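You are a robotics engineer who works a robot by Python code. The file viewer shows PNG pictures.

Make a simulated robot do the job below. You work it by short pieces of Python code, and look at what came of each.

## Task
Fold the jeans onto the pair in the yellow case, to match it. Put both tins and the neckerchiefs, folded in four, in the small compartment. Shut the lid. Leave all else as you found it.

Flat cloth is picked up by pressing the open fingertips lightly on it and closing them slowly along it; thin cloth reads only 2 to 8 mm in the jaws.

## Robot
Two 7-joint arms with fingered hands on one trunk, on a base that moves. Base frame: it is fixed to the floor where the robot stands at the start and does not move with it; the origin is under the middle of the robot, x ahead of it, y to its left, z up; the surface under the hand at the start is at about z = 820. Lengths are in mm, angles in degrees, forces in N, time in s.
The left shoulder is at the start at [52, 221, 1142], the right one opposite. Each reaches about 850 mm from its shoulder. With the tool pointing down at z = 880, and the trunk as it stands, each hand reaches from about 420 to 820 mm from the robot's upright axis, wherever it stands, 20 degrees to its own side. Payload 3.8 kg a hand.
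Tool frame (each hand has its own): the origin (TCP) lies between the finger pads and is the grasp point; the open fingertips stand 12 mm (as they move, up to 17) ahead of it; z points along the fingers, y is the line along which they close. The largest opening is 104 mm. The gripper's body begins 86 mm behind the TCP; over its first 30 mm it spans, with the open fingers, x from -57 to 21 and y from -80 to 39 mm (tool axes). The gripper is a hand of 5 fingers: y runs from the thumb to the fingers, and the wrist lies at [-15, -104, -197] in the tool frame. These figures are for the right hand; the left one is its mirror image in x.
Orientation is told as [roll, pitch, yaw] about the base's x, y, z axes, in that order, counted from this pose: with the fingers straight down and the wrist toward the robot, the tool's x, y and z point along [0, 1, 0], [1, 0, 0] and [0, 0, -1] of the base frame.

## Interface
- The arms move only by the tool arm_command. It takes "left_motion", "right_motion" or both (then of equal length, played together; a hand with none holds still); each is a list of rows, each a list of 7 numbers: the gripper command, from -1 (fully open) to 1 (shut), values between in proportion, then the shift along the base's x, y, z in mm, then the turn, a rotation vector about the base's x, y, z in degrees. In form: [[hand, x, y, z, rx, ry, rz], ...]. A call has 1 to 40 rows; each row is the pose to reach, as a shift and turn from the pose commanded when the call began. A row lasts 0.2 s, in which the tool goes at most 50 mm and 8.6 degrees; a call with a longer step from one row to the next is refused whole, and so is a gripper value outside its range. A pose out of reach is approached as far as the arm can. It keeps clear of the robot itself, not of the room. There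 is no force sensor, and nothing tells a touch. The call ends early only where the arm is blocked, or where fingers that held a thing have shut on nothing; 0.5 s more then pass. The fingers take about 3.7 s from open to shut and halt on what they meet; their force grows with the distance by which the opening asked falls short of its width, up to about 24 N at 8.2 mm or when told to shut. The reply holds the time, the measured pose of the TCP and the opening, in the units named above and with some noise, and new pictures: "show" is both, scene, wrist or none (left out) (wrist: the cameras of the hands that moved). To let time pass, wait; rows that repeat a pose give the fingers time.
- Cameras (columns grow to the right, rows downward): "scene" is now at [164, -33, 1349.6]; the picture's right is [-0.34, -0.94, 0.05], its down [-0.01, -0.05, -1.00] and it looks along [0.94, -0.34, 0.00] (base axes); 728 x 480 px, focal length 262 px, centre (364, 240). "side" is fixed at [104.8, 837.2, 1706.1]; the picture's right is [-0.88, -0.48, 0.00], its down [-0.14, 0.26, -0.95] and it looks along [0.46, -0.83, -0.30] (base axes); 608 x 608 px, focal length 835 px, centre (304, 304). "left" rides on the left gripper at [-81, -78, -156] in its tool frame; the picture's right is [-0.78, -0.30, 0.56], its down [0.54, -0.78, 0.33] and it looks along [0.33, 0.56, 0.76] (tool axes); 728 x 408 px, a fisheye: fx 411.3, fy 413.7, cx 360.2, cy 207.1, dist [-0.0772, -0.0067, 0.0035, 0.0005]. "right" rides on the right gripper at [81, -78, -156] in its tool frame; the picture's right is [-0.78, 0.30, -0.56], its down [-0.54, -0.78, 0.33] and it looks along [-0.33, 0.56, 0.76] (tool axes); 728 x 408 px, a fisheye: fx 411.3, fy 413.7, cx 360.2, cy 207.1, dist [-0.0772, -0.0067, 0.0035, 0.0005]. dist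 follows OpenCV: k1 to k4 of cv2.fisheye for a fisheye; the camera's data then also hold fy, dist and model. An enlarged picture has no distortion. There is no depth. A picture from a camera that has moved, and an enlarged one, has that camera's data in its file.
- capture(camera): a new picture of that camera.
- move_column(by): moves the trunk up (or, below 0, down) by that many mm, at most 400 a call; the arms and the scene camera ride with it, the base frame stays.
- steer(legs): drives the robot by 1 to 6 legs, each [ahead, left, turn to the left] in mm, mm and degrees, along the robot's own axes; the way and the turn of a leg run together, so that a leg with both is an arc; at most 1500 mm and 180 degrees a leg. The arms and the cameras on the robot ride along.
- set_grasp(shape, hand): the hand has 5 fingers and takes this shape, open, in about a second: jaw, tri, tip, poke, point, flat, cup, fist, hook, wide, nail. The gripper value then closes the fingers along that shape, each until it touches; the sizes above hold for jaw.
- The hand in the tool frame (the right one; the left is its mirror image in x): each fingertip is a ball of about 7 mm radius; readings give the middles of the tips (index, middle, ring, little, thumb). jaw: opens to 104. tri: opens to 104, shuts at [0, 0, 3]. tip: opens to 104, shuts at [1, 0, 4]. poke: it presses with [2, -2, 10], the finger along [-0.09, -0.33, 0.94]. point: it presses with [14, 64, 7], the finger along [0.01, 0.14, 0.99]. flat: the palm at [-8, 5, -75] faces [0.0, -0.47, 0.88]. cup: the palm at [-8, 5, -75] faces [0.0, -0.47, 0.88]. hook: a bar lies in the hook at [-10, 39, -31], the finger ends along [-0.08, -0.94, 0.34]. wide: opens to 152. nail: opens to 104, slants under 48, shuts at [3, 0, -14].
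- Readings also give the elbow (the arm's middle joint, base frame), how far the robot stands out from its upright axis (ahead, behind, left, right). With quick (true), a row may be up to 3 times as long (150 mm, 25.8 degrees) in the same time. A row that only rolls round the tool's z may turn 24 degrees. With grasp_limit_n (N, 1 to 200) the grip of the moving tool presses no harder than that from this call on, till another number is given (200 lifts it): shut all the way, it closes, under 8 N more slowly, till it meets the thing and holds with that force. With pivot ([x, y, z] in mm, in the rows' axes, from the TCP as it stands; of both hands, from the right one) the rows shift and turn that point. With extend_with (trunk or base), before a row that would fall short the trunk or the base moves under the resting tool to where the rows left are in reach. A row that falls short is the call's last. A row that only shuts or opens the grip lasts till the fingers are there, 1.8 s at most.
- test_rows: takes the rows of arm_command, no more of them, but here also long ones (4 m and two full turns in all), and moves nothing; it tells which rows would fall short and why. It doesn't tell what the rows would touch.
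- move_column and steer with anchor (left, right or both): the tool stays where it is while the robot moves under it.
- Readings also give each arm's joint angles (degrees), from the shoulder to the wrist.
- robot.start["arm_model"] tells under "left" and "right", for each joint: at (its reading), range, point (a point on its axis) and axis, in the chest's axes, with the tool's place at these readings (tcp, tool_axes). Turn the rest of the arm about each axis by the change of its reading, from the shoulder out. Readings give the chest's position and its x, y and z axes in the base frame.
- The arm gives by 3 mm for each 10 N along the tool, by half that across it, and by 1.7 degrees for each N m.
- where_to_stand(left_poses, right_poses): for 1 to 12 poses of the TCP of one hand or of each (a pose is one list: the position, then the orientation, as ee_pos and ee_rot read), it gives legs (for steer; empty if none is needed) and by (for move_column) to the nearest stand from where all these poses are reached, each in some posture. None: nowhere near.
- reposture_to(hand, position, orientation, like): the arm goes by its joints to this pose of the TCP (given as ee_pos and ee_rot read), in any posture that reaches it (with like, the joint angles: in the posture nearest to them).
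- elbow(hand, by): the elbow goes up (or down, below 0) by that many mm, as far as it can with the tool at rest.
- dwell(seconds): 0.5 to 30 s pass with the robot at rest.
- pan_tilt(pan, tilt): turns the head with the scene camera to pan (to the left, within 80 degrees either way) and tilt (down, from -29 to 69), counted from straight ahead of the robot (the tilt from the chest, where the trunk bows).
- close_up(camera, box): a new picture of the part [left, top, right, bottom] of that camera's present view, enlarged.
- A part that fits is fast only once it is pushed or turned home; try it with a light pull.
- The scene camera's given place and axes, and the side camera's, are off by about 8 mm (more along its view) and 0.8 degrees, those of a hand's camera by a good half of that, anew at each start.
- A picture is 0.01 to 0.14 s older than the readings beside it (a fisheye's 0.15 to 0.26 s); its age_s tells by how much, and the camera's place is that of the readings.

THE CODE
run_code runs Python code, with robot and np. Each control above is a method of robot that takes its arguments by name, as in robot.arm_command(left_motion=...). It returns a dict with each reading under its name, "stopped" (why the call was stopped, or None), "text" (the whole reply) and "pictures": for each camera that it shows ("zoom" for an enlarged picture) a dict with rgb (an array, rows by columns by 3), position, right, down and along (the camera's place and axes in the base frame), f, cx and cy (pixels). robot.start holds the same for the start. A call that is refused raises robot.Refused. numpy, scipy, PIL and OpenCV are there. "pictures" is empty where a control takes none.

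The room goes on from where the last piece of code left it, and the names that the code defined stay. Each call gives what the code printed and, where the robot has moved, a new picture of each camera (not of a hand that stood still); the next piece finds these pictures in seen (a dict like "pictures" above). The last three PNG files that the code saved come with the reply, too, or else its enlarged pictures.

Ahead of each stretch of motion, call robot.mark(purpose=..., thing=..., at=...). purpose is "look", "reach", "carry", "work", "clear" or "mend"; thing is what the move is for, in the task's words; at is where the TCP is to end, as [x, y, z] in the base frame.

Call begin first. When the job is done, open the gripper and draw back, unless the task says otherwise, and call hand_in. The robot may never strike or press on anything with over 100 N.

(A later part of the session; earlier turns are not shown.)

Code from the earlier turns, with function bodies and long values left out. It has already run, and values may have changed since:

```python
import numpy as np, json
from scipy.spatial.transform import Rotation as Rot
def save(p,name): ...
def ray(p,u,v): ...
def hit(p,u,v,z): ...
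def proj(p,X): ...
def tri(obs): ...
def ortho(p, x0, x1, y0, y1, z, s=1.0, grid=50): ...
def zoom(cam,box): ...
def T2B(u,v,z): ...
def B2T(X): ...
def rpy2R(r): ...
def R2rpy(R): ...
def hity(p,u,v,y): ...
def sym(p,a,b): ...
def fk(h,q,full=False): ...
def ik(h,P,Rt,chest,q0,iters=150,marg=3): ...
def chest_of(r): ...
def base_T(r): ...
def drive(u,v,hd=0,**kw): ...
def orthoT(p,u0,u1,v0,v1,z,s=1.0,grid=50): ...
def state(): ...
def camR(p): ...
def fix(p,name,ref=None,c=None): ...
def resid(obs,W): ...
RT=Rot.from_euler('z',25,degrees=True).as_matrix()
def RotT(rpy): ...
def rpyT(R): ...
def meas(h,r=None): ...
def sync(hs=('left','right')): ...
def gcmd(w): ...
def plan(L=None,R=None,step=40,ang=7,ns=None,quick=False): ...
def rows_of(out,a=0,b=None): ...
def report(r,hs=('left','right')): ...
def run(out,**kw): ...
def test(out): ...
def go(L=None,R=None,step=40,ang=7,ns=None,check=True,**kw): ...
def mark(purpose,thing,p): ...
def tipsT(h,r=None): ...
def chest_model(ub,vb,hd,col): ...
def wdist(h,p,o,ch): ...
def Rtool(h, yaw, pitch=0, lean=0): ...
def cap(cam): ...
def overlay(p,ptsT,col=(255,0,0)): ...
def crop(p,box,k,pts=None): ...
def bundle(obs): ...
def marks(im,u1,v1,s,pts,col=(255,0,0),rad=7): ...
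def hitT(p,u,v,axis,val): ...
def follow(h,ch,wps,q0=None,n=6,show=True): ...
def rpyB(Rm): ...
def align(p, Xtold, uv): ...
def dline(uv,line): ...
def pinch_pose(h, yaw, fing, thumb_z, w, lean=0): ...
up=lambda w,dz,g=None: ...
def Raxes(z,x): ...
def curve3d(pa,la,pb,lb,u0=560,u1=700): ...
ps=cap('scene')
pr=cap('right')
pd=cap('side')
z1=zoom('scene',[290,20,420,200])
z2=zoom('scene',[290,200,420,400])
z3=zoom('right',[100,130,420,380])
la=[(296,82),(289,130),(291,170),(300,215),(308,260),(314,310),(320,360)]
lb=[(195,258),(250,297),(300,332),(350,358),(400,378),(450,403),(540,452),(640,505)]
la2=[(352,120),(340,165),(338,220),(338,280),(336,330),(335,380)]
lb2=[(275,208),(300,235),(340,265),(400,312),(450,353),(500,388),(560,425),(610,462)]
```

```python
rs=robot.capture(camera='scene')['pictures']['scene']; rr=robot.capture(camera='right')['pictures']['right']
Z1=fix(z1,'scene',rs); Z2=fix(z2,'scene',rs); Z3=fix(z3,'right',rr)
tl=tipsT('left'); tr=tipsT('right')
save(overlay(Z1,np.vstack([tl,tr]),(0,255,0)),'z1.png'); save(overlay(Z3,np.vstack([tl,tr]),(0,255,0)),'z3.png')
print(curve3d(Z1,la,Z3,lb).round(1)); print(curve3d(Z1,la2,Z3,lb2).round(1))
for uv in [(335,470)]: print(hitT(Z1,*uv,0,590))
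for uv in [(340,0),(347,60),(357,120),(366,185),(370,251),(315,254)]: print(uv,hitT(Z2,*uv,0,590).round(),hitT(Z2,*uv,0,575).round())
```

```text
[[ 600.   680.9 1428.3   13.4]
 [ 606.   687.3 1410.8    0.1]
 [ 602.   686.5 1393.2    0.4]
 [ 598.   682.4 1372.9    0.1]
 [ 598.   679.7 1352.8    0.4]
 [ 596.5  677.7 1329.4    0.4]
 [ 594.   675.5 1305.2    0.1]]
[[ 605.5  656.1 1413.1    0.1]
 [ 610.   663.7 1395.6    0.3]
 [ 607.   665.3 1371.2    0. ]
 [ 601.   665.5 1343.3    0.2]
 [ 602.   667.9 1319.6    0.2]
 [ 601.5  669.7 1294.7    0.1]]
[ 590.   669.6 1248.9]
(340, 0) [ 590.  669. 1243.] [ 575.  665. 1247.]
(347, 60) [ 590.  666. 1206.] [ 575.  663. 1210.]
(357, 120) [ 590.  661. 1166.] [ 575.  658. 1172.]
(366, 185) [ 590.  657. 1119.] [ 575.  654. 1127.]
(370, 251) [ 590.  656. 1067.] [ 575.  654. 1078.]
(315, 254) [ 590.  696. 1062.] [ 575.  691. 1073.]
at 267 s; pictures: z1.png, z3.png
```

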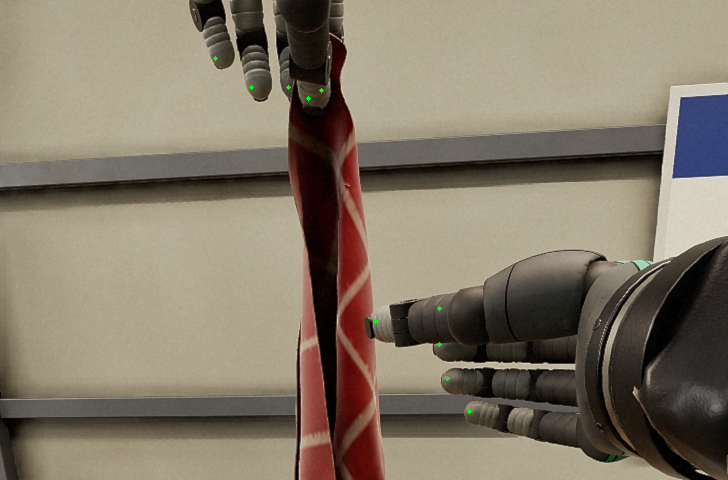

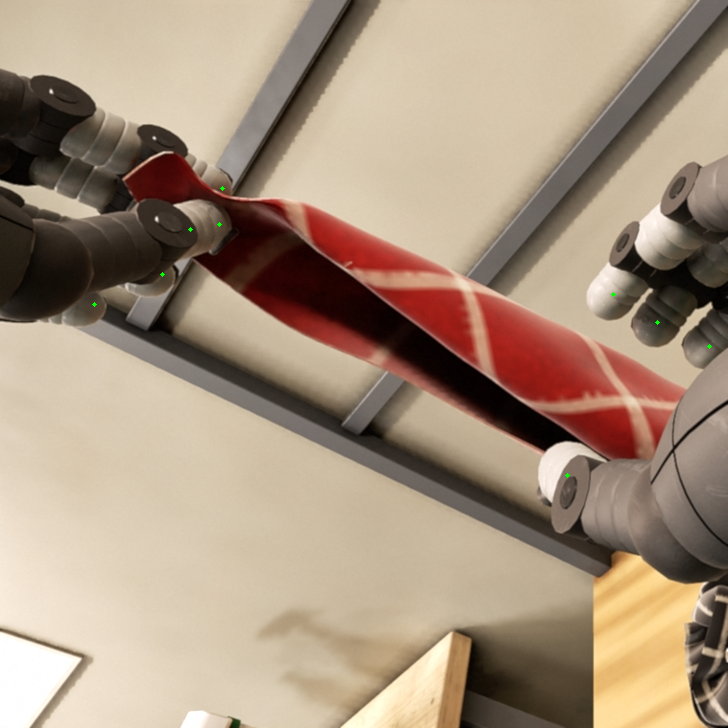

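```python
r=state(); ch=chest_of(r)
def Rh(hd,pit=0,roll=0):
    z=np.array([np.cos(np.radians(hd))*np.cos(np.radians(pit)),np.sin(np.radians(hd))*np.cos(np.radians(pit)),-np.sin(np.radians(pit))])
    R_=Raxes(z,(0,0,1)); return R_@Rot.from_euler('z',roll,degrees=True).as_matrix()
for hd2,pit,roll in [(60,0,0),(50,0,0),(70,0,0),(60,15,0),(60,0,-15),(70,15,-10)]:
    print(hd2,pit,roll)
    follow('right',ch,[((585,685,1325),Rh(50)),((585,685,1200),Rh((50+hd2)/2,pit/2,roll/2)),((582,680,1095),Rh(hd2,pit,roll)),((560,420,1250),Rtool('right',20,-40,-20))])
print(robot.start['arm_model']['right'])
```

```text
60 0 0
   (585, 685, 1325) e0 [ 99  15 -62 113  14 -89 154] elbow [ 409.  308. 1163.]
   (585, 685, 1200) e0 [ 86  23 -72 122   0 -79 163] elbow [ 395.  267. 1092.]
   (582, 680, 1095) e0 [ 73  30 -79 123 -16 -67 169] elbow [ 364.  237. 1032.]
   (560, 420, 1250) e0 [124  81 -83 124  92 -37  35] elbow [ 187.   73. 1179.]
50 0 0
   (585, 685, 1325) e0 [ 99  15 -62 113  14 -89 154] elbow [ 409.  308. 1163.]
   (585, 685, 1200) e0 [ 88  20 -74 121  -2 -87 164] elbow [ 401.  284. 1098.]
   (582, 680, 1095) e0 [ 73  23 -81 122 -19 -82 169] elbow [ 376.  271. 1028.]
   (560, 420, 1250) e0 [120  81 -79 124  92 -37  35] elbow [ 189.   73. 1176.]
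70 0 0
   (585, 685, 1325) e0 [ 99  15 -62 113  14 -89 154] elbow [ 409.  308. 1163.]
   (585, 685, 1200) e0 [ 84  26 -70 123   2 -72 161] elbow [ 388.  252. 1086.]
   (582, 680, 1095) e0 [ 72  36 -77 123 -12 -51 168] elbow [ 352.  210. 1038.]
   (560, 420, 1250) e0 [131  81 -91 124  93 -36  35] elbow [ 184.   73. 1184.]
60 15 0
   (585, 685, 1325) e0 [ 99  15 -62 113  14 -89 154] elbow [ 409.  308. 1163.]
   (585, 685, 1200) e0 [ 89  23 -70 121  10 -82 156] elbow [ 398.  271. 1107.]
   (582, 680, 1095) e0 [ 82  29 -78 124   6 -74 155] elbow [ 380.  240. 1072.]
   (560, 420, 1250) e0 [115  81 -74 124  91 -38  35] elbow [ 191.   73. 1173.]
60 0 -15
   (585, 685, 1325) e0 [ 99  15 -62 113  14 -89 154] elbow [ 409.  308. 1163.]
   (585, 685, 1200) e0 [ 87  25 -76 122  -5 -77 161] elbow [ 394.  261. 1097.]
   (582, 680, 1095) e0 [ 77  31 -87 122 -28 -65 169] elbow [ 367.  230. 1048.]
   (560, 420, 1250) e0 [138  81 -98 124  94 -35  34] elbow [ 181.   73. 1188.]
70 15 -10
   (585, 685, 1325) e0 [ 99  15 -62 113  14 -89 154] elbow [ 409.  308. 1163.]
   (585, 685, 1200) e0 [ 88  27 -71 123   9 -73 152] elbow [ 391.  250. 1104.]
   (582, 680, 1095) e0 [ 81  37 -79 124   3 -53 148] elbow [ 362.  205. 1074.]
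   (560, 420, 1250) e0 [125  81 -84 124  92 -36  35] elbow [ 187.   73. 1180.]
{'at': [154.82, 56.76, -92.93, 96.38, -78.0, 101.55, -139.49], 'range': [[-66.0, 170.0], [-23.0, 147.0], [-147.0, 147.0], [2.0, 144.0], [-164.0, 164.0], [-115.0, 115.0], [-172.0, 172.0]], 'point': [[39.7, -152.0, 0.2], [39.7, -221.0, 0.2], [60.1, -294.3, 43.7], [119.6, -449.1, 166.8], [167.0, -405.0, 254.6], [250.2, -263.0, 405.1], [289.7, -262.9, 366.8]], 'axis': [[0.0, -1.0, 0.0], [0.9051, 0.0, -0.4253], [0.2331, -0.8364, 0.4961], [-0.8857, 0.0281, 0.4634], [0.3732, 0.6369, 0.6746], [-0.4543, 0.7594, -0.4657], [0.7178, 0.0024, -0.6963]], 'slides': [False, False, False, False, False, False, False], 'tcp': [383.8, -247.5, 226.3], 'tool_axes': [[-0.0027, 1.0, 0.0008], [0.988, 0.0025, 0.1542], [0.1542, 0.0012, -0.988]]}
at 267 s; pictures: none, as the robot has not moved
```

```python
def from_f(F,Rm,w):  # pose with the index/middle tips' midpoint at F (right hand)
    return (tuple(np.array(F,float)-RT.T@Rm@np.array([-2.5,w/2+7.7,4.2])),Rm,w)
wp=from_f((589.3,657,1332),Rh(50),36); print(wp[0])
mark('reach','red neckerchief',wp[0])
r=go(R=[wp],step=20)
print(tipsT('right').round(1))
rs=robot.capture(camera='scene')['pictures']['scene']; rr=robot.capture(camera='right')['pictures']['right']
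Z1=fix(zoom('scene',[290,60,420,200]),'scene',rs); Z3=fix(zoom('right',[200,130,480,380]),'right',rr)
save(Z1,'z1.png'); save(Z3,'z3.png')
```

```text
(np.float64(566.9129498511587), np.float64(670.3022549078444), np.float64(1334.5))
test 3 rows: every row is in reach
t 268.3 rows 3
right T [ 566.4  671.3 1334.8] rpy [ 89.9  -0.1 -40.3] err [-0.5  1.   0.3] w 36.6 elbow [ 406.5  299.2 1169. ] q [100  16 -60 117  16 -92 154]
[[ 588.4  657.8 1340.7]
 [ 589.6  657.7 1323.9]
 [ 585.8  653.9 1307.7]
 [ 579.3  643.8 1291.4]
 [ 548.6  690.6 1335.4]]
at 269 s; pictures: scene, right, side, z1.png, z3.png
```

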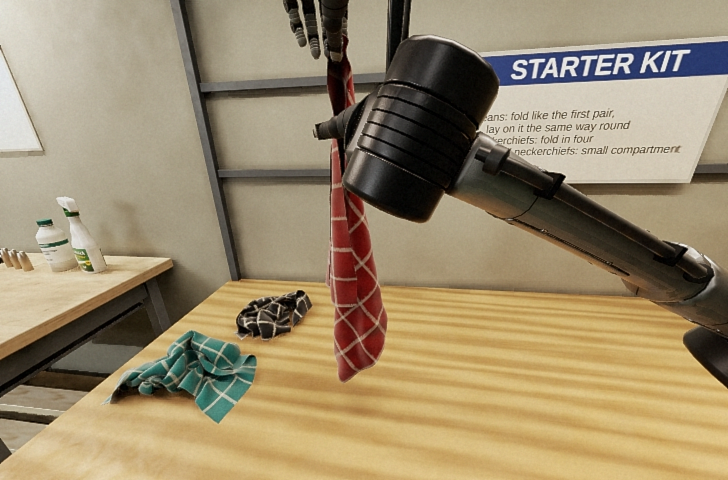

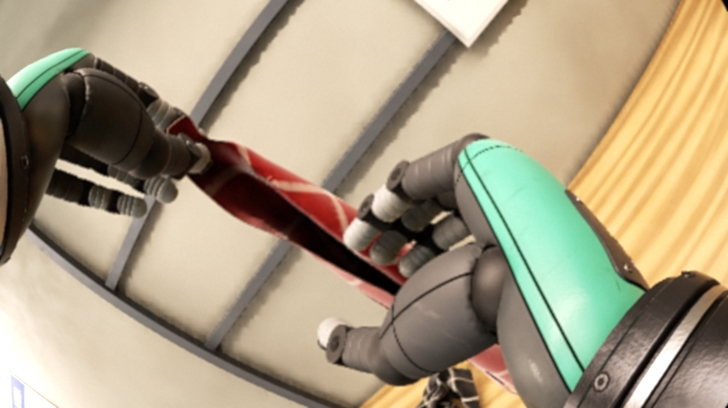

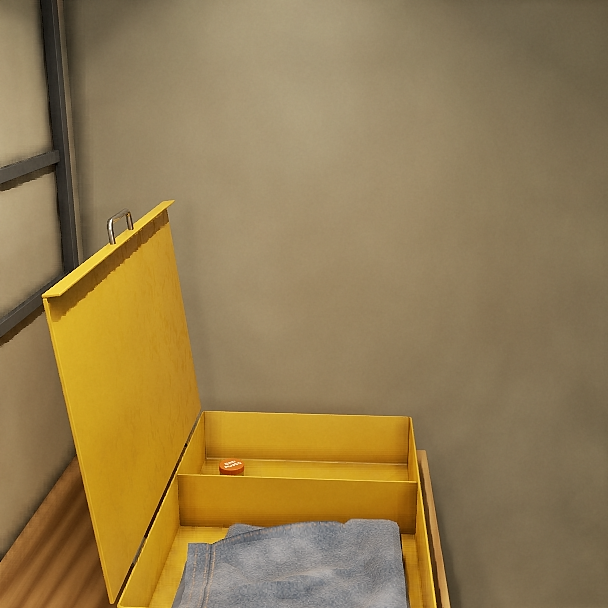

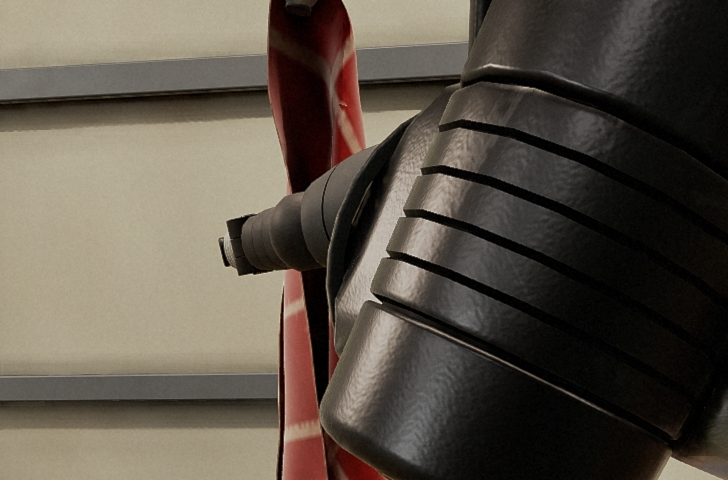

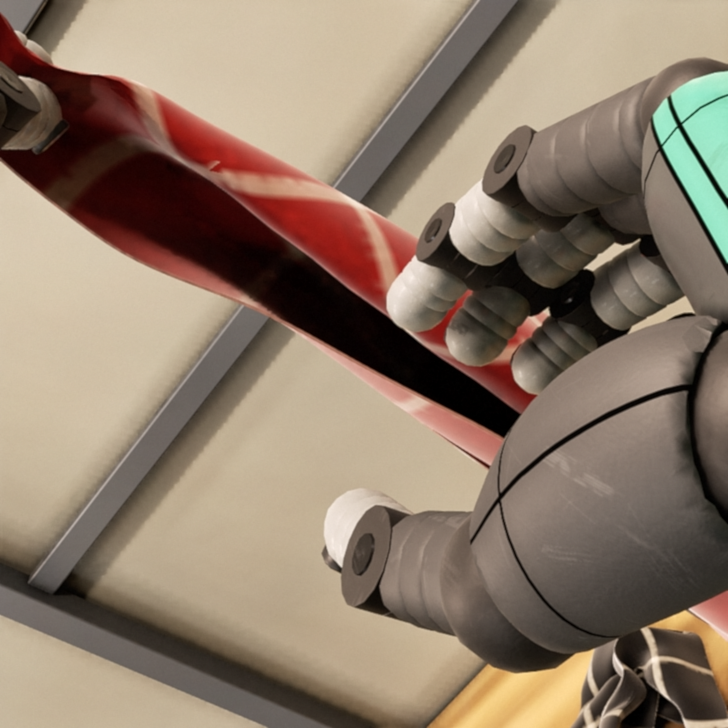

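```python
tr=tipsT('right'); d=np.array([np.cos(np.radians(50)),np.sin(np.radians(50)),0])
im=overlay(Z3,[tr[i]+d*s for i in range(3) for s in (0,10,20,30,40)],(0,255,0))
LE=[(606,687.3,1410.8),(602,686.5,1393.2),(598,682.4,1372.9),(598,679.7,1352.8),(596.5,677.7,1329.4),(594,675.5,1305.2)]
RE=[(610,663.7,1395.6),(607,665.3,1371.2),(601,665.5,1343.3),(602,667.9,1319.6),(601.5,669.7,1294.7)]
q=dict(Z3); q['rgb']=im; q['rgb']=overlay(q,LE,(0,255,255)); q['rgb']=overlay(q,RE,(255,255,0)); save(q,'z3.png')
```

```text
at 269 s; pictures: z3.png
```

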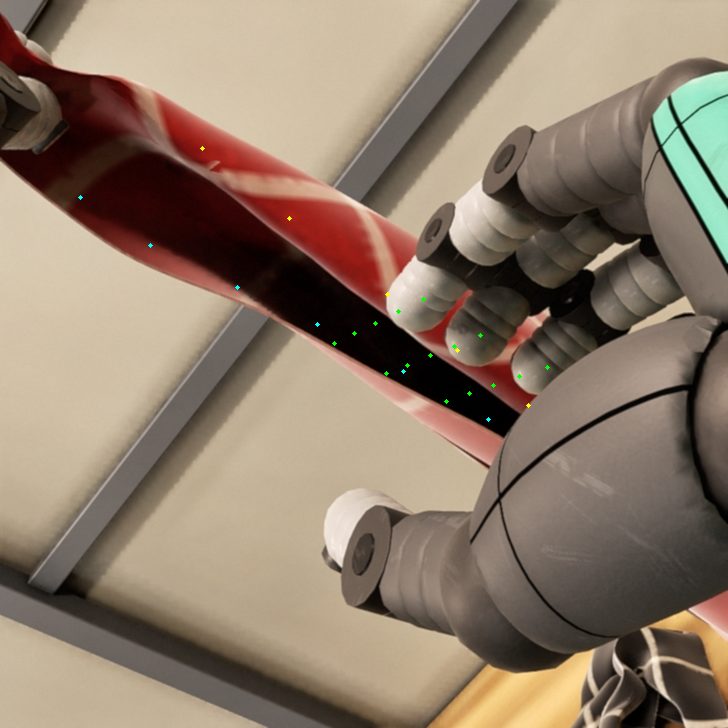

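```python
n=np.array([-d[1],d[0],0]); F0=np.array([589.3,657,1332.])
w1=from_f(F0+d*10+n*2.5,Rh(50),36); w2=from_f(F0+d*44+n*2,Rh(50),36)
mark('reach','red neckerchief',w2[0])
r=go(R=[w1,w2],step=10)
print(tipsT('right').round(1))
rr=robot.capture(camera='right')['pictures']['right']
Z3=fix(zoom('right',[200,130,480,380]),'right',rr); save(Z3,'z3.png')
```

```text
test 6 rows: every row is in reach
t 270.6 rows 6
right T [ 593.9  706.3 1334.5] rpy [ 89.9  -0.1 -40.2] err [0.3 1.  0. ] w 36.6 elbow [ 410.3  328.5 1174. ] q [102  11 -63 107  14 -88 155]
[[ 616.   692.7 1340.4]
 [ 617.1  692.6 1323.6]
 [ 613.3  688.9 1307.4]
 [ 606.9  678.7 1291.1]
 [ 576.1  725.5 1335.1]]
at 271 s; pictures: scene, right, side, z3.png
```

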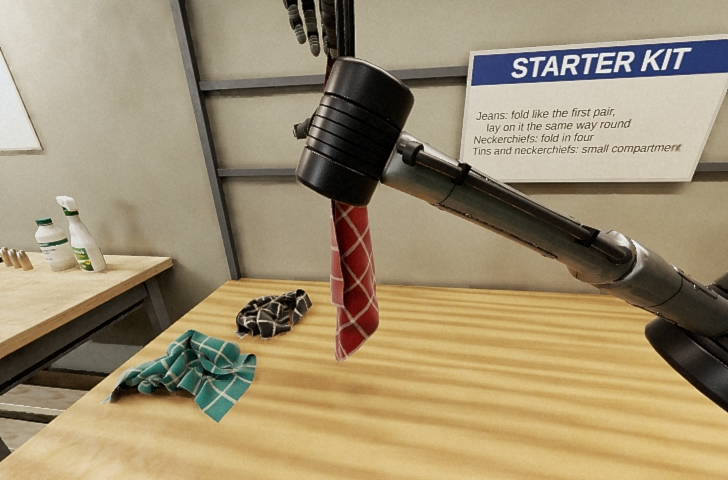

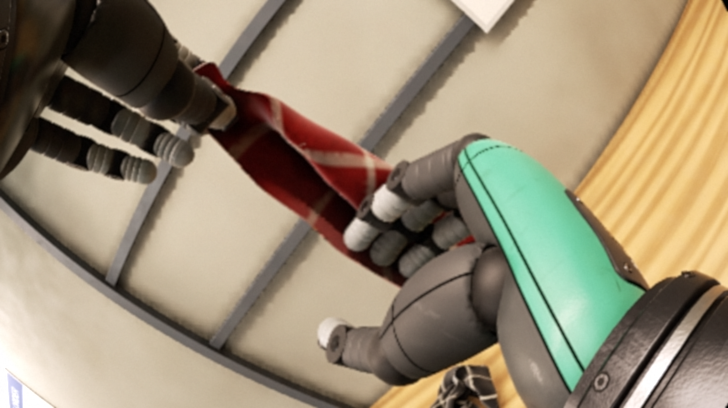

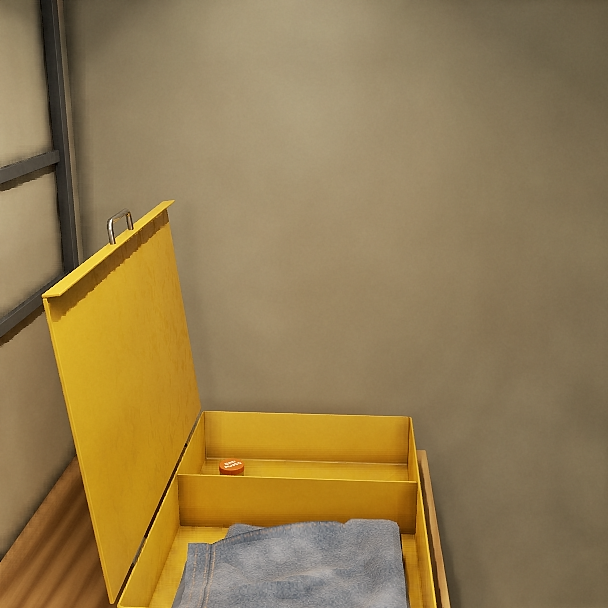

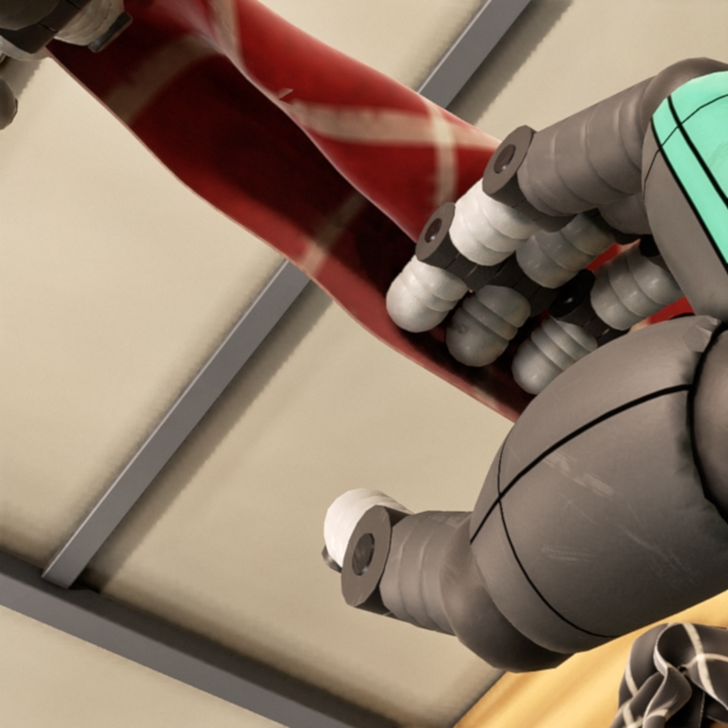

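```python
w3=from_f((610,692,1215),Rh(60,6),30)
mark('reach','red neckerchief',w3[0])
r=go(R=[w3],step=16)
print(tipsT('right').round(1))
rr=robot.capture(camera='right')['pictures']['right']; rs=robot.capture(camera='scene')['pictures']['scene']
Z3=fix(zoom('right',[200,130,480,380]),'right',rr); save(Z3,'z3.png')
Z2=fix(zoom('scene',[290,180,420,380]),'scene',rs); save(Z2,'z2.png')
```

```text
test 8 rows: every row is in reach
t 273.9 rows 8
right T [ 588.7  701.  1217.8] rpy [ 83.9  -0.1 -30.2] err [ 0.3  1.  -0.1] w 31.9 elbow [ 399.1  276.2 1103.8] q [ 88  22 -67 119  12 -76 153]
[[ 609.8  693.2 1223.2]
 [ 609.8  692.2 1206.5]
 [ 606.2  687.7 1190. ]
 [ 600.4  674.1 1176.7]
 [ 570.7  715.2 1217.4]]
at 275 s; pictures: scene, right, side, z3.png, z2.png
```

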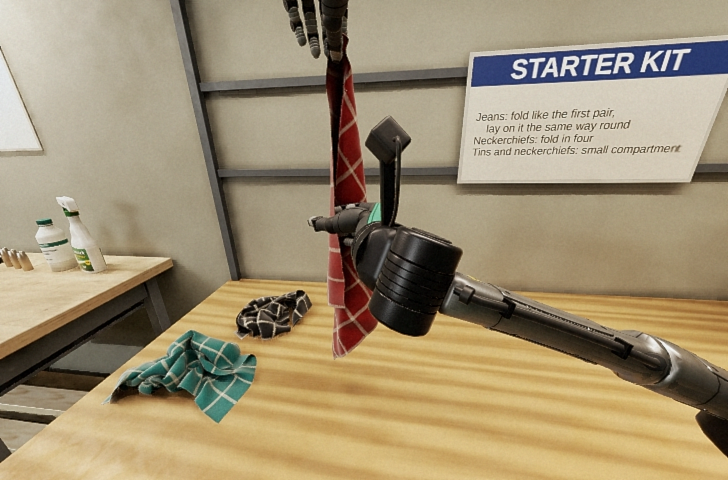

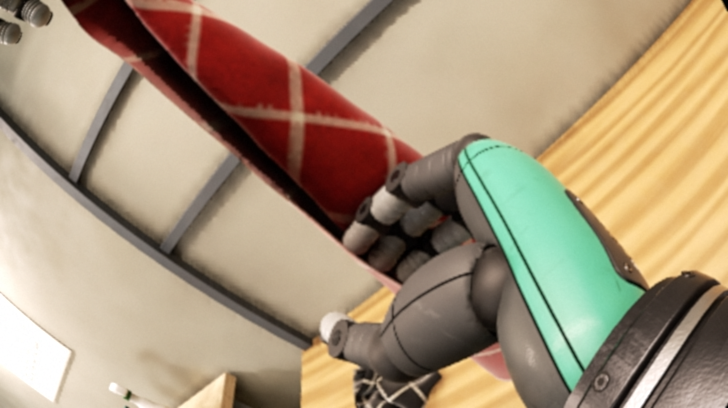

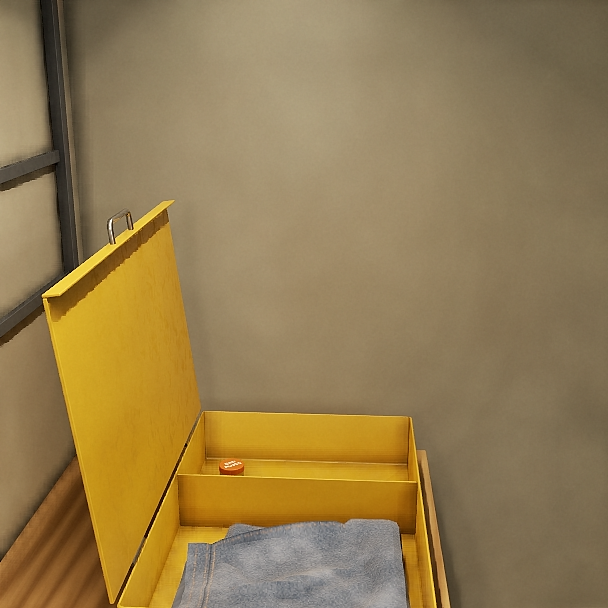

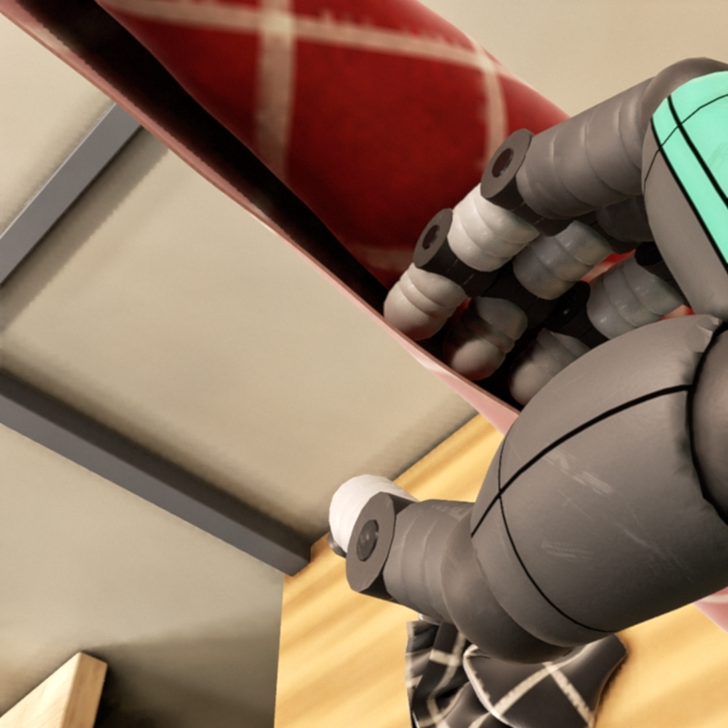

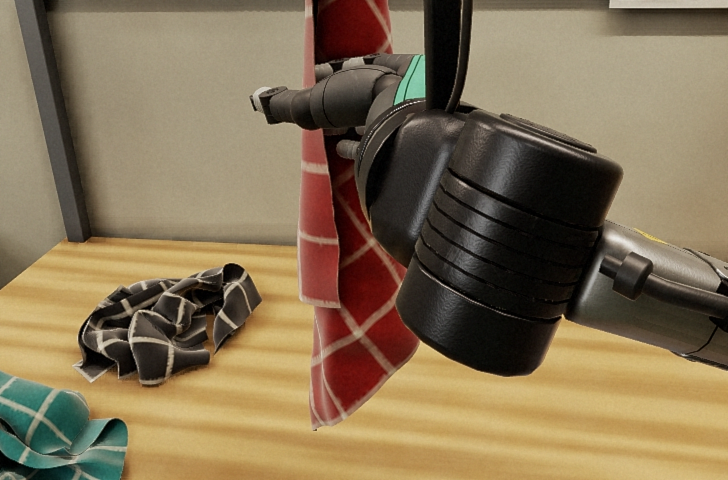

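```python
for uv in [(317,70),(327,150),(334,215),(339,307),(300,300)]: print(uv,hitT(Z2,*uv,0,600).round(),hitT(Z2,*uv,0,585).round())
w4=from_f((606,697,1110),Rh(68,12),24)
mark('reach','red neckerchief',w4[0])
r=go(R=[w4],step=16)
print(tipsT('right').round(1))
Z3=fix(zoom('right',[200,130,480,380]),'right',robot.capture(camera='right')['pictures']['right']); save(Z3,'z3.png')
Z2=fix(zoom('scene',[300,230,400,350]),'scene',robot.capture(camera='scene')['pictures']['scene']); save(overlay(Z2,tipsT('right'),(0,255,0)),'z2.png')
```

```text
(317, 70) [ 600.  686. 1228.] [ 585.  682. 1231.]
(327, 150) [ 600.  683. 1174.] [ 585.  679. 1180.]
(334, 215) [ 600.  681. 1127.] [ 585.  677. 1134.]
(339, 307) [ 600.  681. 1053.] [ 585.  677. 1063.]
(300, 300) [ 600.  710. 1057.] [ 585.  705. 1067.]
test 7 rows: every row is in reach
t 276.5 rows 7
right T [ 586.5  701.5 1112.5] rpy [ 78.1   0.1 -22.1] err [ 0.2  0.5 -0.8] w 24.5 elbow [ 377.7  240.1 1065. ] q [ 80  29 -74 121   8 -62 151]
[[ 606.4  698.7 1118. ]
 [ 605.3  695.9 1101.2]
 [ 603.2  688.6 1086.3]
 [ 597.6  674.6 1072.8]
 [ 569.9  711.1 1111.5]]
at 277 s; pictures: scene, right, side, z3.png, z2.png
```

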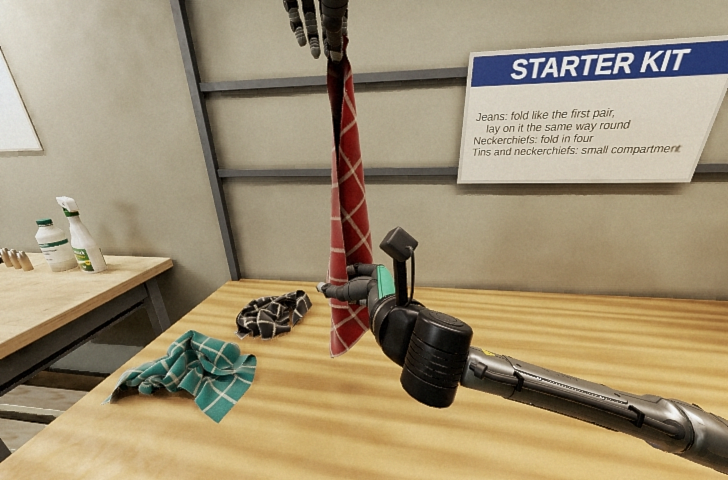

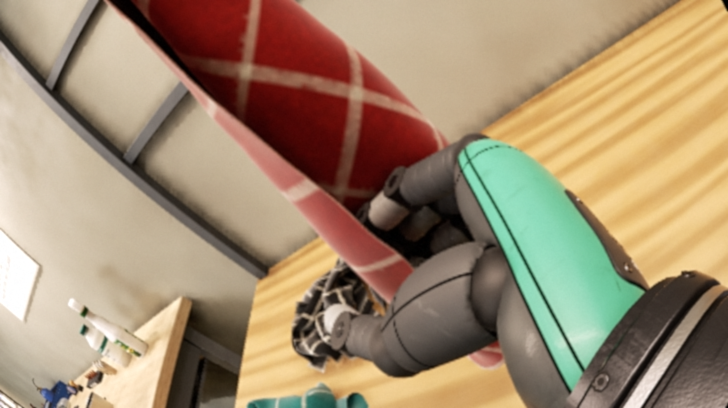

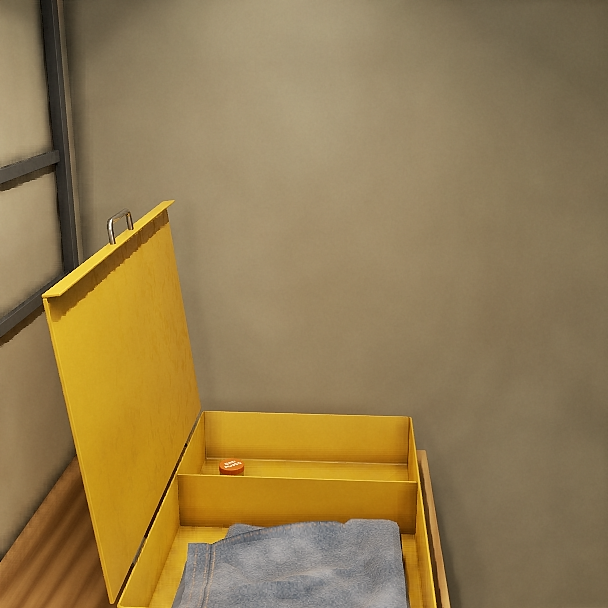

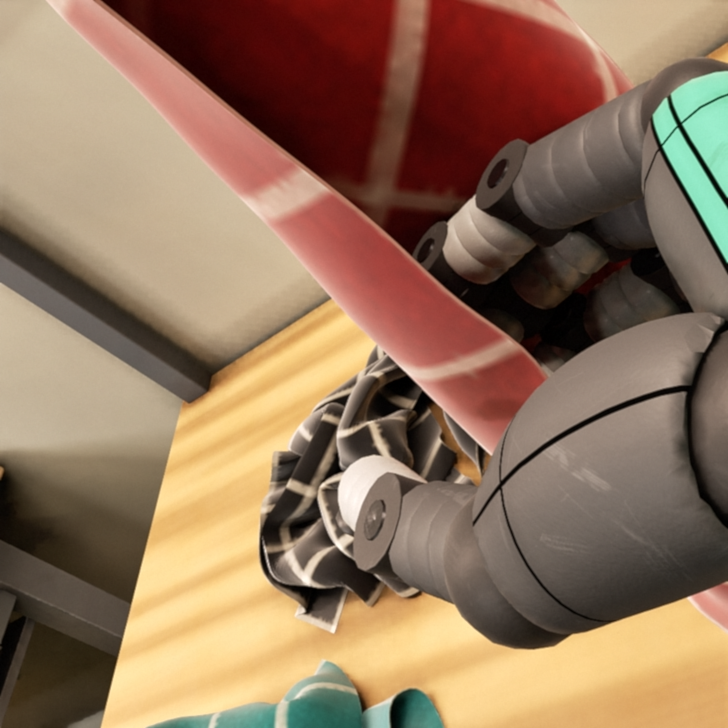

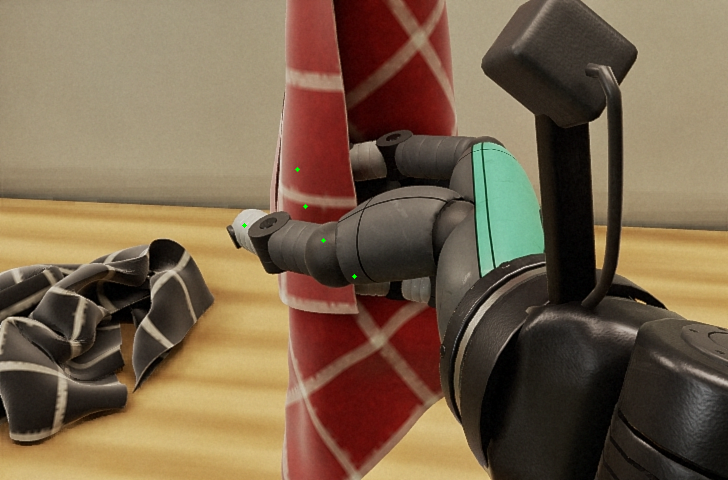

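```python
print(hitT(Z2,357,313,0,592).round(),hitT(Z2,290,306,0,605).round())
Rm=Rh(68,12)
w5=from_f((604,696,1086),Rm,24); w6=from_f((602,696,1086),Rm,0)
mark('reach','red neckerchief',w6[0])
r=go(R=[w5,w6,(None,None,0)],step=12,ns=[3,5,2],grasp_limit_n=15)
print(tipsT('right').round(1))
Z3=fix(zoom('right',[250,160,480,360]),'right',robot.capture(camera='right')['pictures']['right']); save(Z3,'z3.png')
Z2=fix(zoom('scene',[300,250,400,350]),'scene',robot.capture(camera='scene')['pictures']['scene']); save(overlay(Z2,tipsT('right'),(0,255,0)),'z2.png')
```

```text
[ 592.  673. 1058.] [ 605.  706. 1051.]
test 10 rows: every row is in reach
t 279.0 rows 10
right T [ 593.5  696.4 1090. ] rpy [ 78.1   0.1 -22. ] err [0.  0.9 0.7] w 0.0 elbow [ 367.7  237.7 1039.9] q [ 74  29 -72 120   4 -60 149]
[[ 601.5  699.5 1095.6]
 [ 597.8  697.6 1078. ]
 [ 590.9  690.5 1063.7]
 [ 588.3  676.4 1050.4]
 [ 587.1  703.  1089.6]]
at 280 s; pictures: scene, right, side, z3.png, z2.png
```

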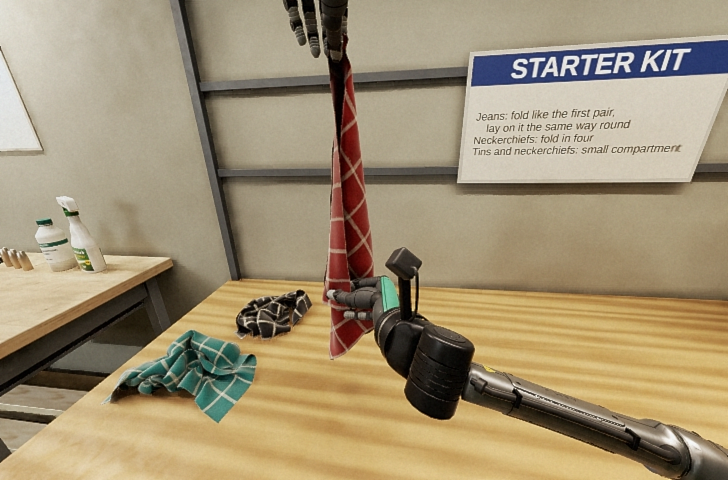

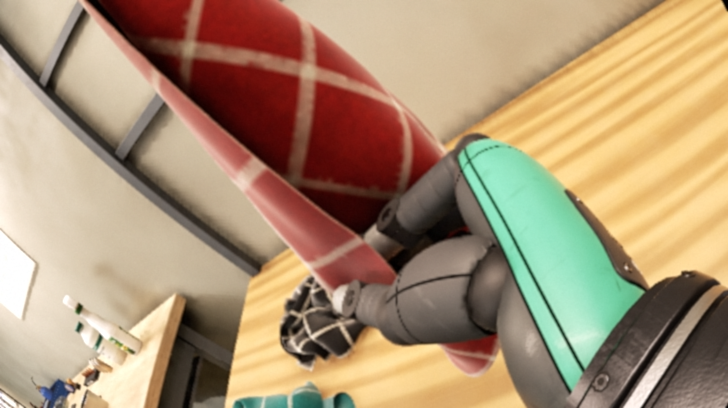

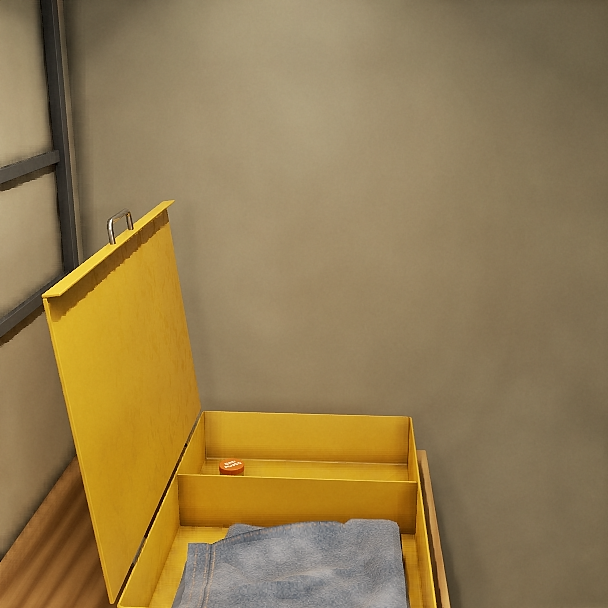

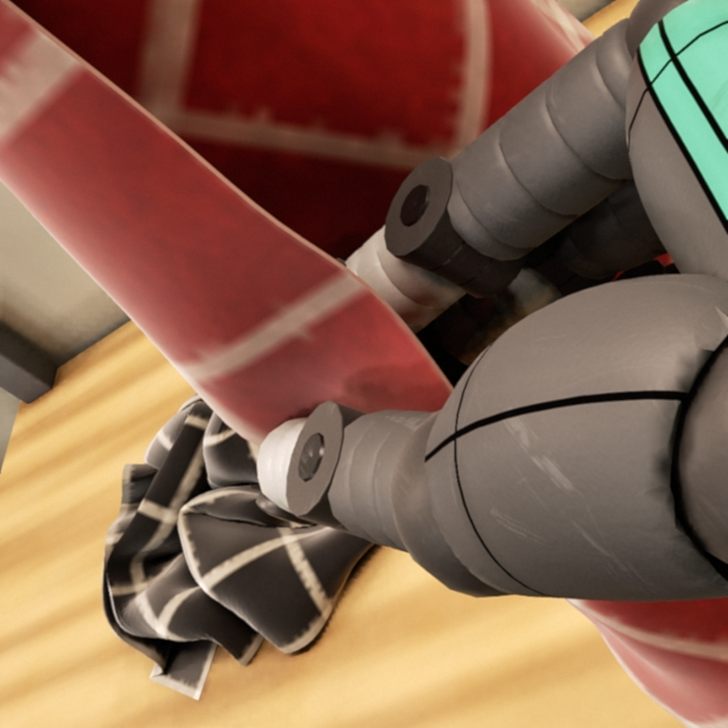

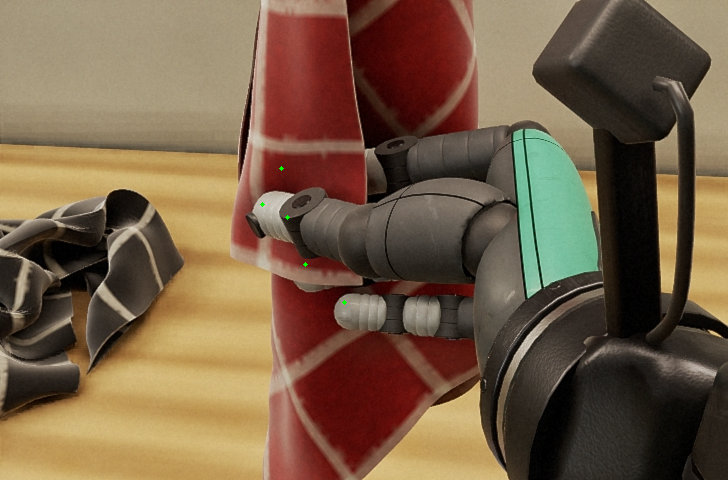

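```python
r=state(); print(r['time'],r['right_width'],r['right_fingertips'],r['left_width'],r['left_fingertips'])
ch=chest_of(r)
print('left')
for yaw,pit,lean in [(40,-45,0),(60,-45,0),(60,-30,0),(40,-30,-20),(70,-20,0),(30,-60,-40)]:
    print(yaw,pit,lean); follow('left',ch,[((640,760,1300),Rtool('left',yaw,pit,lean)),((600,760,1050),Rtool('left',yaw,pit,lean)),((480,760,900),Rtool('left',yaw,pit,lean))])
```

```text
279.0 0.0 [[6.7, 6.2, 4.6], [-11.2, 3.5, 5.1], [-27.1, -0.2, -0.9], [-43.0, 2.7, -11.9], [0.4, -8.4, 3.7]] 3.4 [[-6.0, 6.6, 3.9], [10.3, 5.4, 1.3], [28.0, 3.8, 0.1], [43.2, 5.2, -12.5], [0.0, -4.0, 1.5]]
left
40 -45 0
   (640, 760, 1300) e0 [ 146   30 -108  100   49 -104   90] elbow [ 303.  919. 1336.]
   (600, 760, 1050) e0 [ 131   28 -126  123   40 -112  127] elbow [ 354.  915. 1272.]
   (480, 760, 900) e16 [ 126    2 -144  132   59 -112  169] elbow [ 388.  792. 1257.]
60 -45 0
   (640, 760, 1300) e0 [ 151   12 -122   82   63 -112   98] elbow [ 307.  834. 1365.]
   (600, 760, 1050) e0 [ 138    8 -135  106   70 -112  139] elbow [ 357.  817. 1312.]
   (480, 760, 900) e17 [ 124   -4 -142  117   80 -112  169] elbow [ 389.  760. 1250.]
60 -30 0
   (640, 760, 1300) e0 [ 148   14 -115   73   70 -112   92] elbow [ 313.  842. 1357.]
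   (600, 760, 1050) e0 [ 134   20 -124  106   69 -111  131] elbow [ 357.  876. 1294.]
   (480, 760, 900) e0 [ 122   13 -133  124   72 -112  165] elbow [ 390.  846. 1241.]
40 -30 -20
   (640, 760, 1300) e0 [144  43 -99 103  59 -91  94] elbow [ 285.  975. 1308.]
   (600, 760, 1050) e0 [ 127   51 -116  132   33  -93  125] elbow [ 303. 1009. 1229.]
   (480, 760, 900) e23 [ 119   28 -144  141   24 -108  166] elbow [ 375.  921. 1214.]
70 -20 0
   (640, 760, 1300) e0 [ 150    4 -126   55   88 -112   91] elbow [ 313.  797. 1362.]
   (600, 760, 1050) e0 [ 140   15 -130   97   88 -103  132] elbow [ 345.  854. 1320.]
   (480, 760, 900) e0 [ 130   14 -135  121   86 -100  165] elbow [ 375.  847. 1275.]
30 -60 -40
   (640, 760, 1300) e0 [ 133   67 -101  127   14  -57  106] elbow [ 234. 1057. 1217.]
   (600, 760, 1050) e0 [ 104   71 -120  137  -38  -72  133] elbow [ 235. 1067. 1139.]
   (480, 760, 900) e0 [  80   65 -136  134  -68  -96  142] elbow [ 245. 1055. 1079.]
at 280 s; pictures: none, as the robot has not moved
```

```python
def RhL(hd,pit=0,roll=0):  # left handshake, index up; roll>0 toward palm down
    z=np.array([np.cos(np.radians(hd))*np.cos(np.radians(pit)),np.sin(np.radians(hd))*np.cos(np.radians(pit)),-np.sin(np.radians(pit))])
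    return Raxes(z,(0,0,-1))@Rot.from_euler('z',roll,degrees=True).as_matrix()
print((RT.T@RhL(0,0,90)).round(2)); print((RT.T@Rtool('left',0,-90)).round(2))
for a in [(-25,30,0),(-25,40,20),(-10,45,10),(-35,35,10),(-40,45,0)]:
    print(a); Rm=RhL(*a)
    follow('left',ch,[((640,730,1310),Rm),((613,736,1200),Rm),((880,612,1010),Rm),((690,700,870),Rm)])
print('right')
for a in [(20,-45,-20),(10,-30,-10),(30,-40,0)]:
    print(a); Rm=Rtool('right',*a)
    follow('right',ch,[((503,435,1290),Rm),((476,441,1200),Rm),((743,317,1010),Rm),((548,396,860),Rm)])
```

```text
[[-0. -0.  1.]
 [ 1.  0. -0.]
 [-0.  1.  0.]]
[[-0.  0.  1.]
 [ 1. -0. -0.]
 [ 0.  1. -0.]]
(-25, 30, 0)
   (640, 730, 1310) e0 [137  46 -90 108  59 -91 143] elbow [ 294.  987. 1283.]
   (613, 736, 1200) e0 [130  54 -96 127  50 -91 155] elbow [ 284. 1019. 1242.]
   (880, 612, 1010) e0 [ 100    3 -106   45   34  -56  157] elbow [ 411.  785. 1145.]
   (690, 700, 870) e0 [ 72  40 -91 104  -2 -79 169] elbow [ 335.  963. 1035.]
(-25, 40, 20)
   (640, 730, 1310) e0 [139  47 -92 108  59 -85 120] elbow [ 285.  993. 1285.]
   (613, 736, 1200) e0 [133  56 -98 127  49 -85 133] elbow [ 273. 1026. 1244.]
   (880, 612, 1010) e0 [ 102    5 -108   48   33  -52  137] elbow [ 411.  796. 1151.]
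   (690, 700, 870) e0 [  98   36 -120  105    6  -75  167] elbow [ 367.  952. 1125.]
(-10, 45, 10)
   (640, 730, 1310) e0 [ 140   33  -93   94   64 -105  133] elbow [ 313.  932. 1317.]
   (613, 736, 1200) e0 [ 134   41  -97  115   60 -105  147] elbow [ 314.  969. 1279.]
   (880, 612, 1010) e18 [  97  -20 -108    5   49  -61  129] elbow [ 383.  673. 1129.]
   (690, 700, 870) e0 [ 82  30 -97  97  16 -94 160] elbow [ 375.  918. 1066.]
(-35, 35, 10)
   (640, 730, 1310) e0 [136  52 -89 109  62 -79 123] elbow [ 277. 1011. 1269.]
   (613, 736, 1200) e0 [130  62 -95 128  50 -77 135] elbow [ 257. 1044. 1225.]
   (880, 612, 1010) e0 [ 101   10 -105   52   32  -45  143] elbow [ 410.  823. 1148.]
   (690, 700, 870) e0 [  91   44 -113  107   -1  -65  169] elbow [ 344.  981. 1102.]
(-40, 45, 0)
   (640, 730, 1310) e0 [138  45 -88  98  74 -86 116] elbow [ 290.  986. 1288.]
   (613, 736, 1200) e0 [132  57 -93 119  66 -82 128] elbow [ 271. 1028. 1243.]
   (880, 612, 1010) e0 [ 102    4 -102   39   55  -49  120] elbow [ 411.  789. 1157.]
   (690, 700, 870) e0 [  99   42 -115  105   21  -62  160] elbow [ 353.  974. 1133.]
right
(20, -45, -20)
   (503, 435, 1290) e0 [114  84 -63 132  89 -41  43] elbow [ 170.   68. 1171.]
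   (476, 441, 1200) e27 [118  94 -79 141  87 -30  39] elbow [ 128.   63. 1151.]
   (743, 317, 1010) e0 [ 66  63 -60  83 150 -20 -61] elbow [ 259.  107. 1074.]
   (548, 396, 860) e0 [-11  57  -9 119 157  -7 -96] elbow [ 95. 112. 981.]
(10, -30, -10)
   (503, 435, 1290) e0 [119  66 -57 126  80 -79  56] elbow [ 249.  101. 1209.]
   (476, 441, 1200) e13 [116  76 -63 141  76 -71  63] elbow [ 210.   80. 1185.]
   (743, 317, 1010) e0 [ 92  66 -85  95  63 -24  36] elbow [ 267.  103. 1128.]
   (548, 396, 860) e0 [ 55  80 -80 132 -16 -36 100] elbow [ 182.   74. 1092.]
(30, -40, 0)
   (503, 435, 1290) e0 [119  77 -62 130  85 -56  38] elbow [ 203.   78. 1189.]
   (476, 441, 1200) e25 [122  86 -75 141  81 -47  40] elbow [ 162.   67. 1169.]
   (743, 317, 1010) e0 [ 87  67 -83  90 121 -11 -36] elbow [ 259.   99. 1118.]
   (548, 396, 860) e0 [  99   80 -131  126  120   29  -47] elbow [ 195.   73. 1125.]
at 280 s; pictures: none, as the robot has not moved
```

```python
RL=RhL(-35,38,8); RR=Rtool('right',18,-22,-8)
follow('right',ch,[((530,425,1290),RR),((517,420,1200),RR),((761,331,995),RR),((545,410,860),RR)])
RL0=Rtool('left',8,-45); RR0=Rh(68,12)
def slerp(A,B,s): return Rot.from_rotvec(s*Rot.from_matrix(B@A.T).as_rotvec()).as_matrix()@A
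Lw=[((620,680,1430),RL0,0),((625,690,1420),slerp(RL0,RL,.25),0),((635,712,1375),slerp(RL0,RL,.65),0),((640,728,1300),RL,0)]
Rw=[((589,688,1091),RR0,0),((560,600,1112),slerp(RR0,RR,.2),0),((540,485,1180),slerp(RR0,RR,.65),0),((531,428,1290),RR,0)]
for a,b in zip(Lw,Rw): print(np.linalg.norm(np.subtract(a[0],b[0])).round())
out=plan(Lw,Rw,step=25,ang=6,ns=[2,None,None,None])
print(np.linalg.norm(out['left'][0]-out['right'][0],axis=1).round())
print(test(out))
```

```text
(530, 425, 1290) e0 [120  62 -61 114  90 -79  41] elbow [ 264.  111. 1217.]
   (517, 420, 1200) e0 [112  74 -63 130  85 -68  45] elbow [ 219.   82. 1180.]
   (761, 331, 995) e0 [ 89  57 -78  82  85 -34   7] elbow [ 303.  128. 1119.]
   (545, 410, 860) e0 [ 62  78 -81 131  12 -31  75] elbow [ 194.   76. 1096.]
341.0
327.0
314.0
319.0
[342. 341. 337. 333. 330. 327. 325. 322. 320. 318. 316. 314. 312. 310.
 309. 312. 319.]
test 17 rows: every row is in reach
True
at 280 s; pictures: scene, side
```

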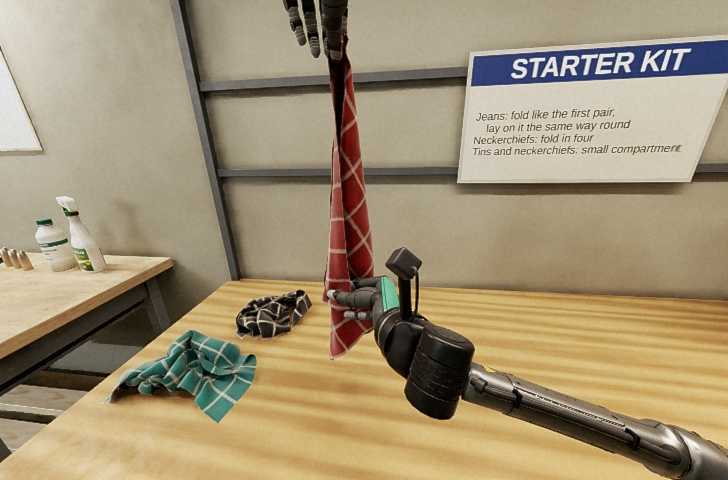

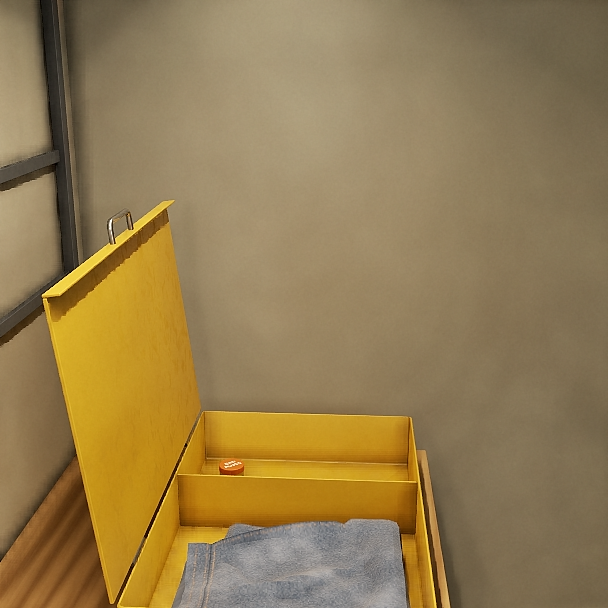

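```python
mark('work','red neckerchief',(531,428,1290))
r=run(out,grasp_limit_n=20)
print(r['right_fingertips'],r['left_fingertips'])
```

```text
t 283.6 rows 17
left T [ 640.4  727.8 1299.7] rpy [-51.5  -6.3  49.9] err [ 0.4 -0.2 -0.3] w 0.0 elbow [ 281.6 1004.  1272.9] q [136  50 -90 108  65 -81 122]
right T [ 530.6  428.8 1290.5] rpy [  8.2 -21.9  18.1] err [-0.4  0.8  0.5] w 0.0 elbow [ 268.5  114.2 1216.9] q [120  61 -60 114  89 -79  42]
[[3.8, 5.5, 5.4], [-11.8, 3.8, 5.0], [-27.1, -0.2, -0.9], [-43.0, 2.7, -11.9], [-2.1, -7.1, 3.2]] [[-1.7, 7.2, 5.1], [12.9, 6.9, 4.3], [27.7, -0.3, -0.4], [43.1, 2.2, -13.2], [5.3, -0.3, -0.7]]
at 284 s; pictures: scene, right, left, side
```

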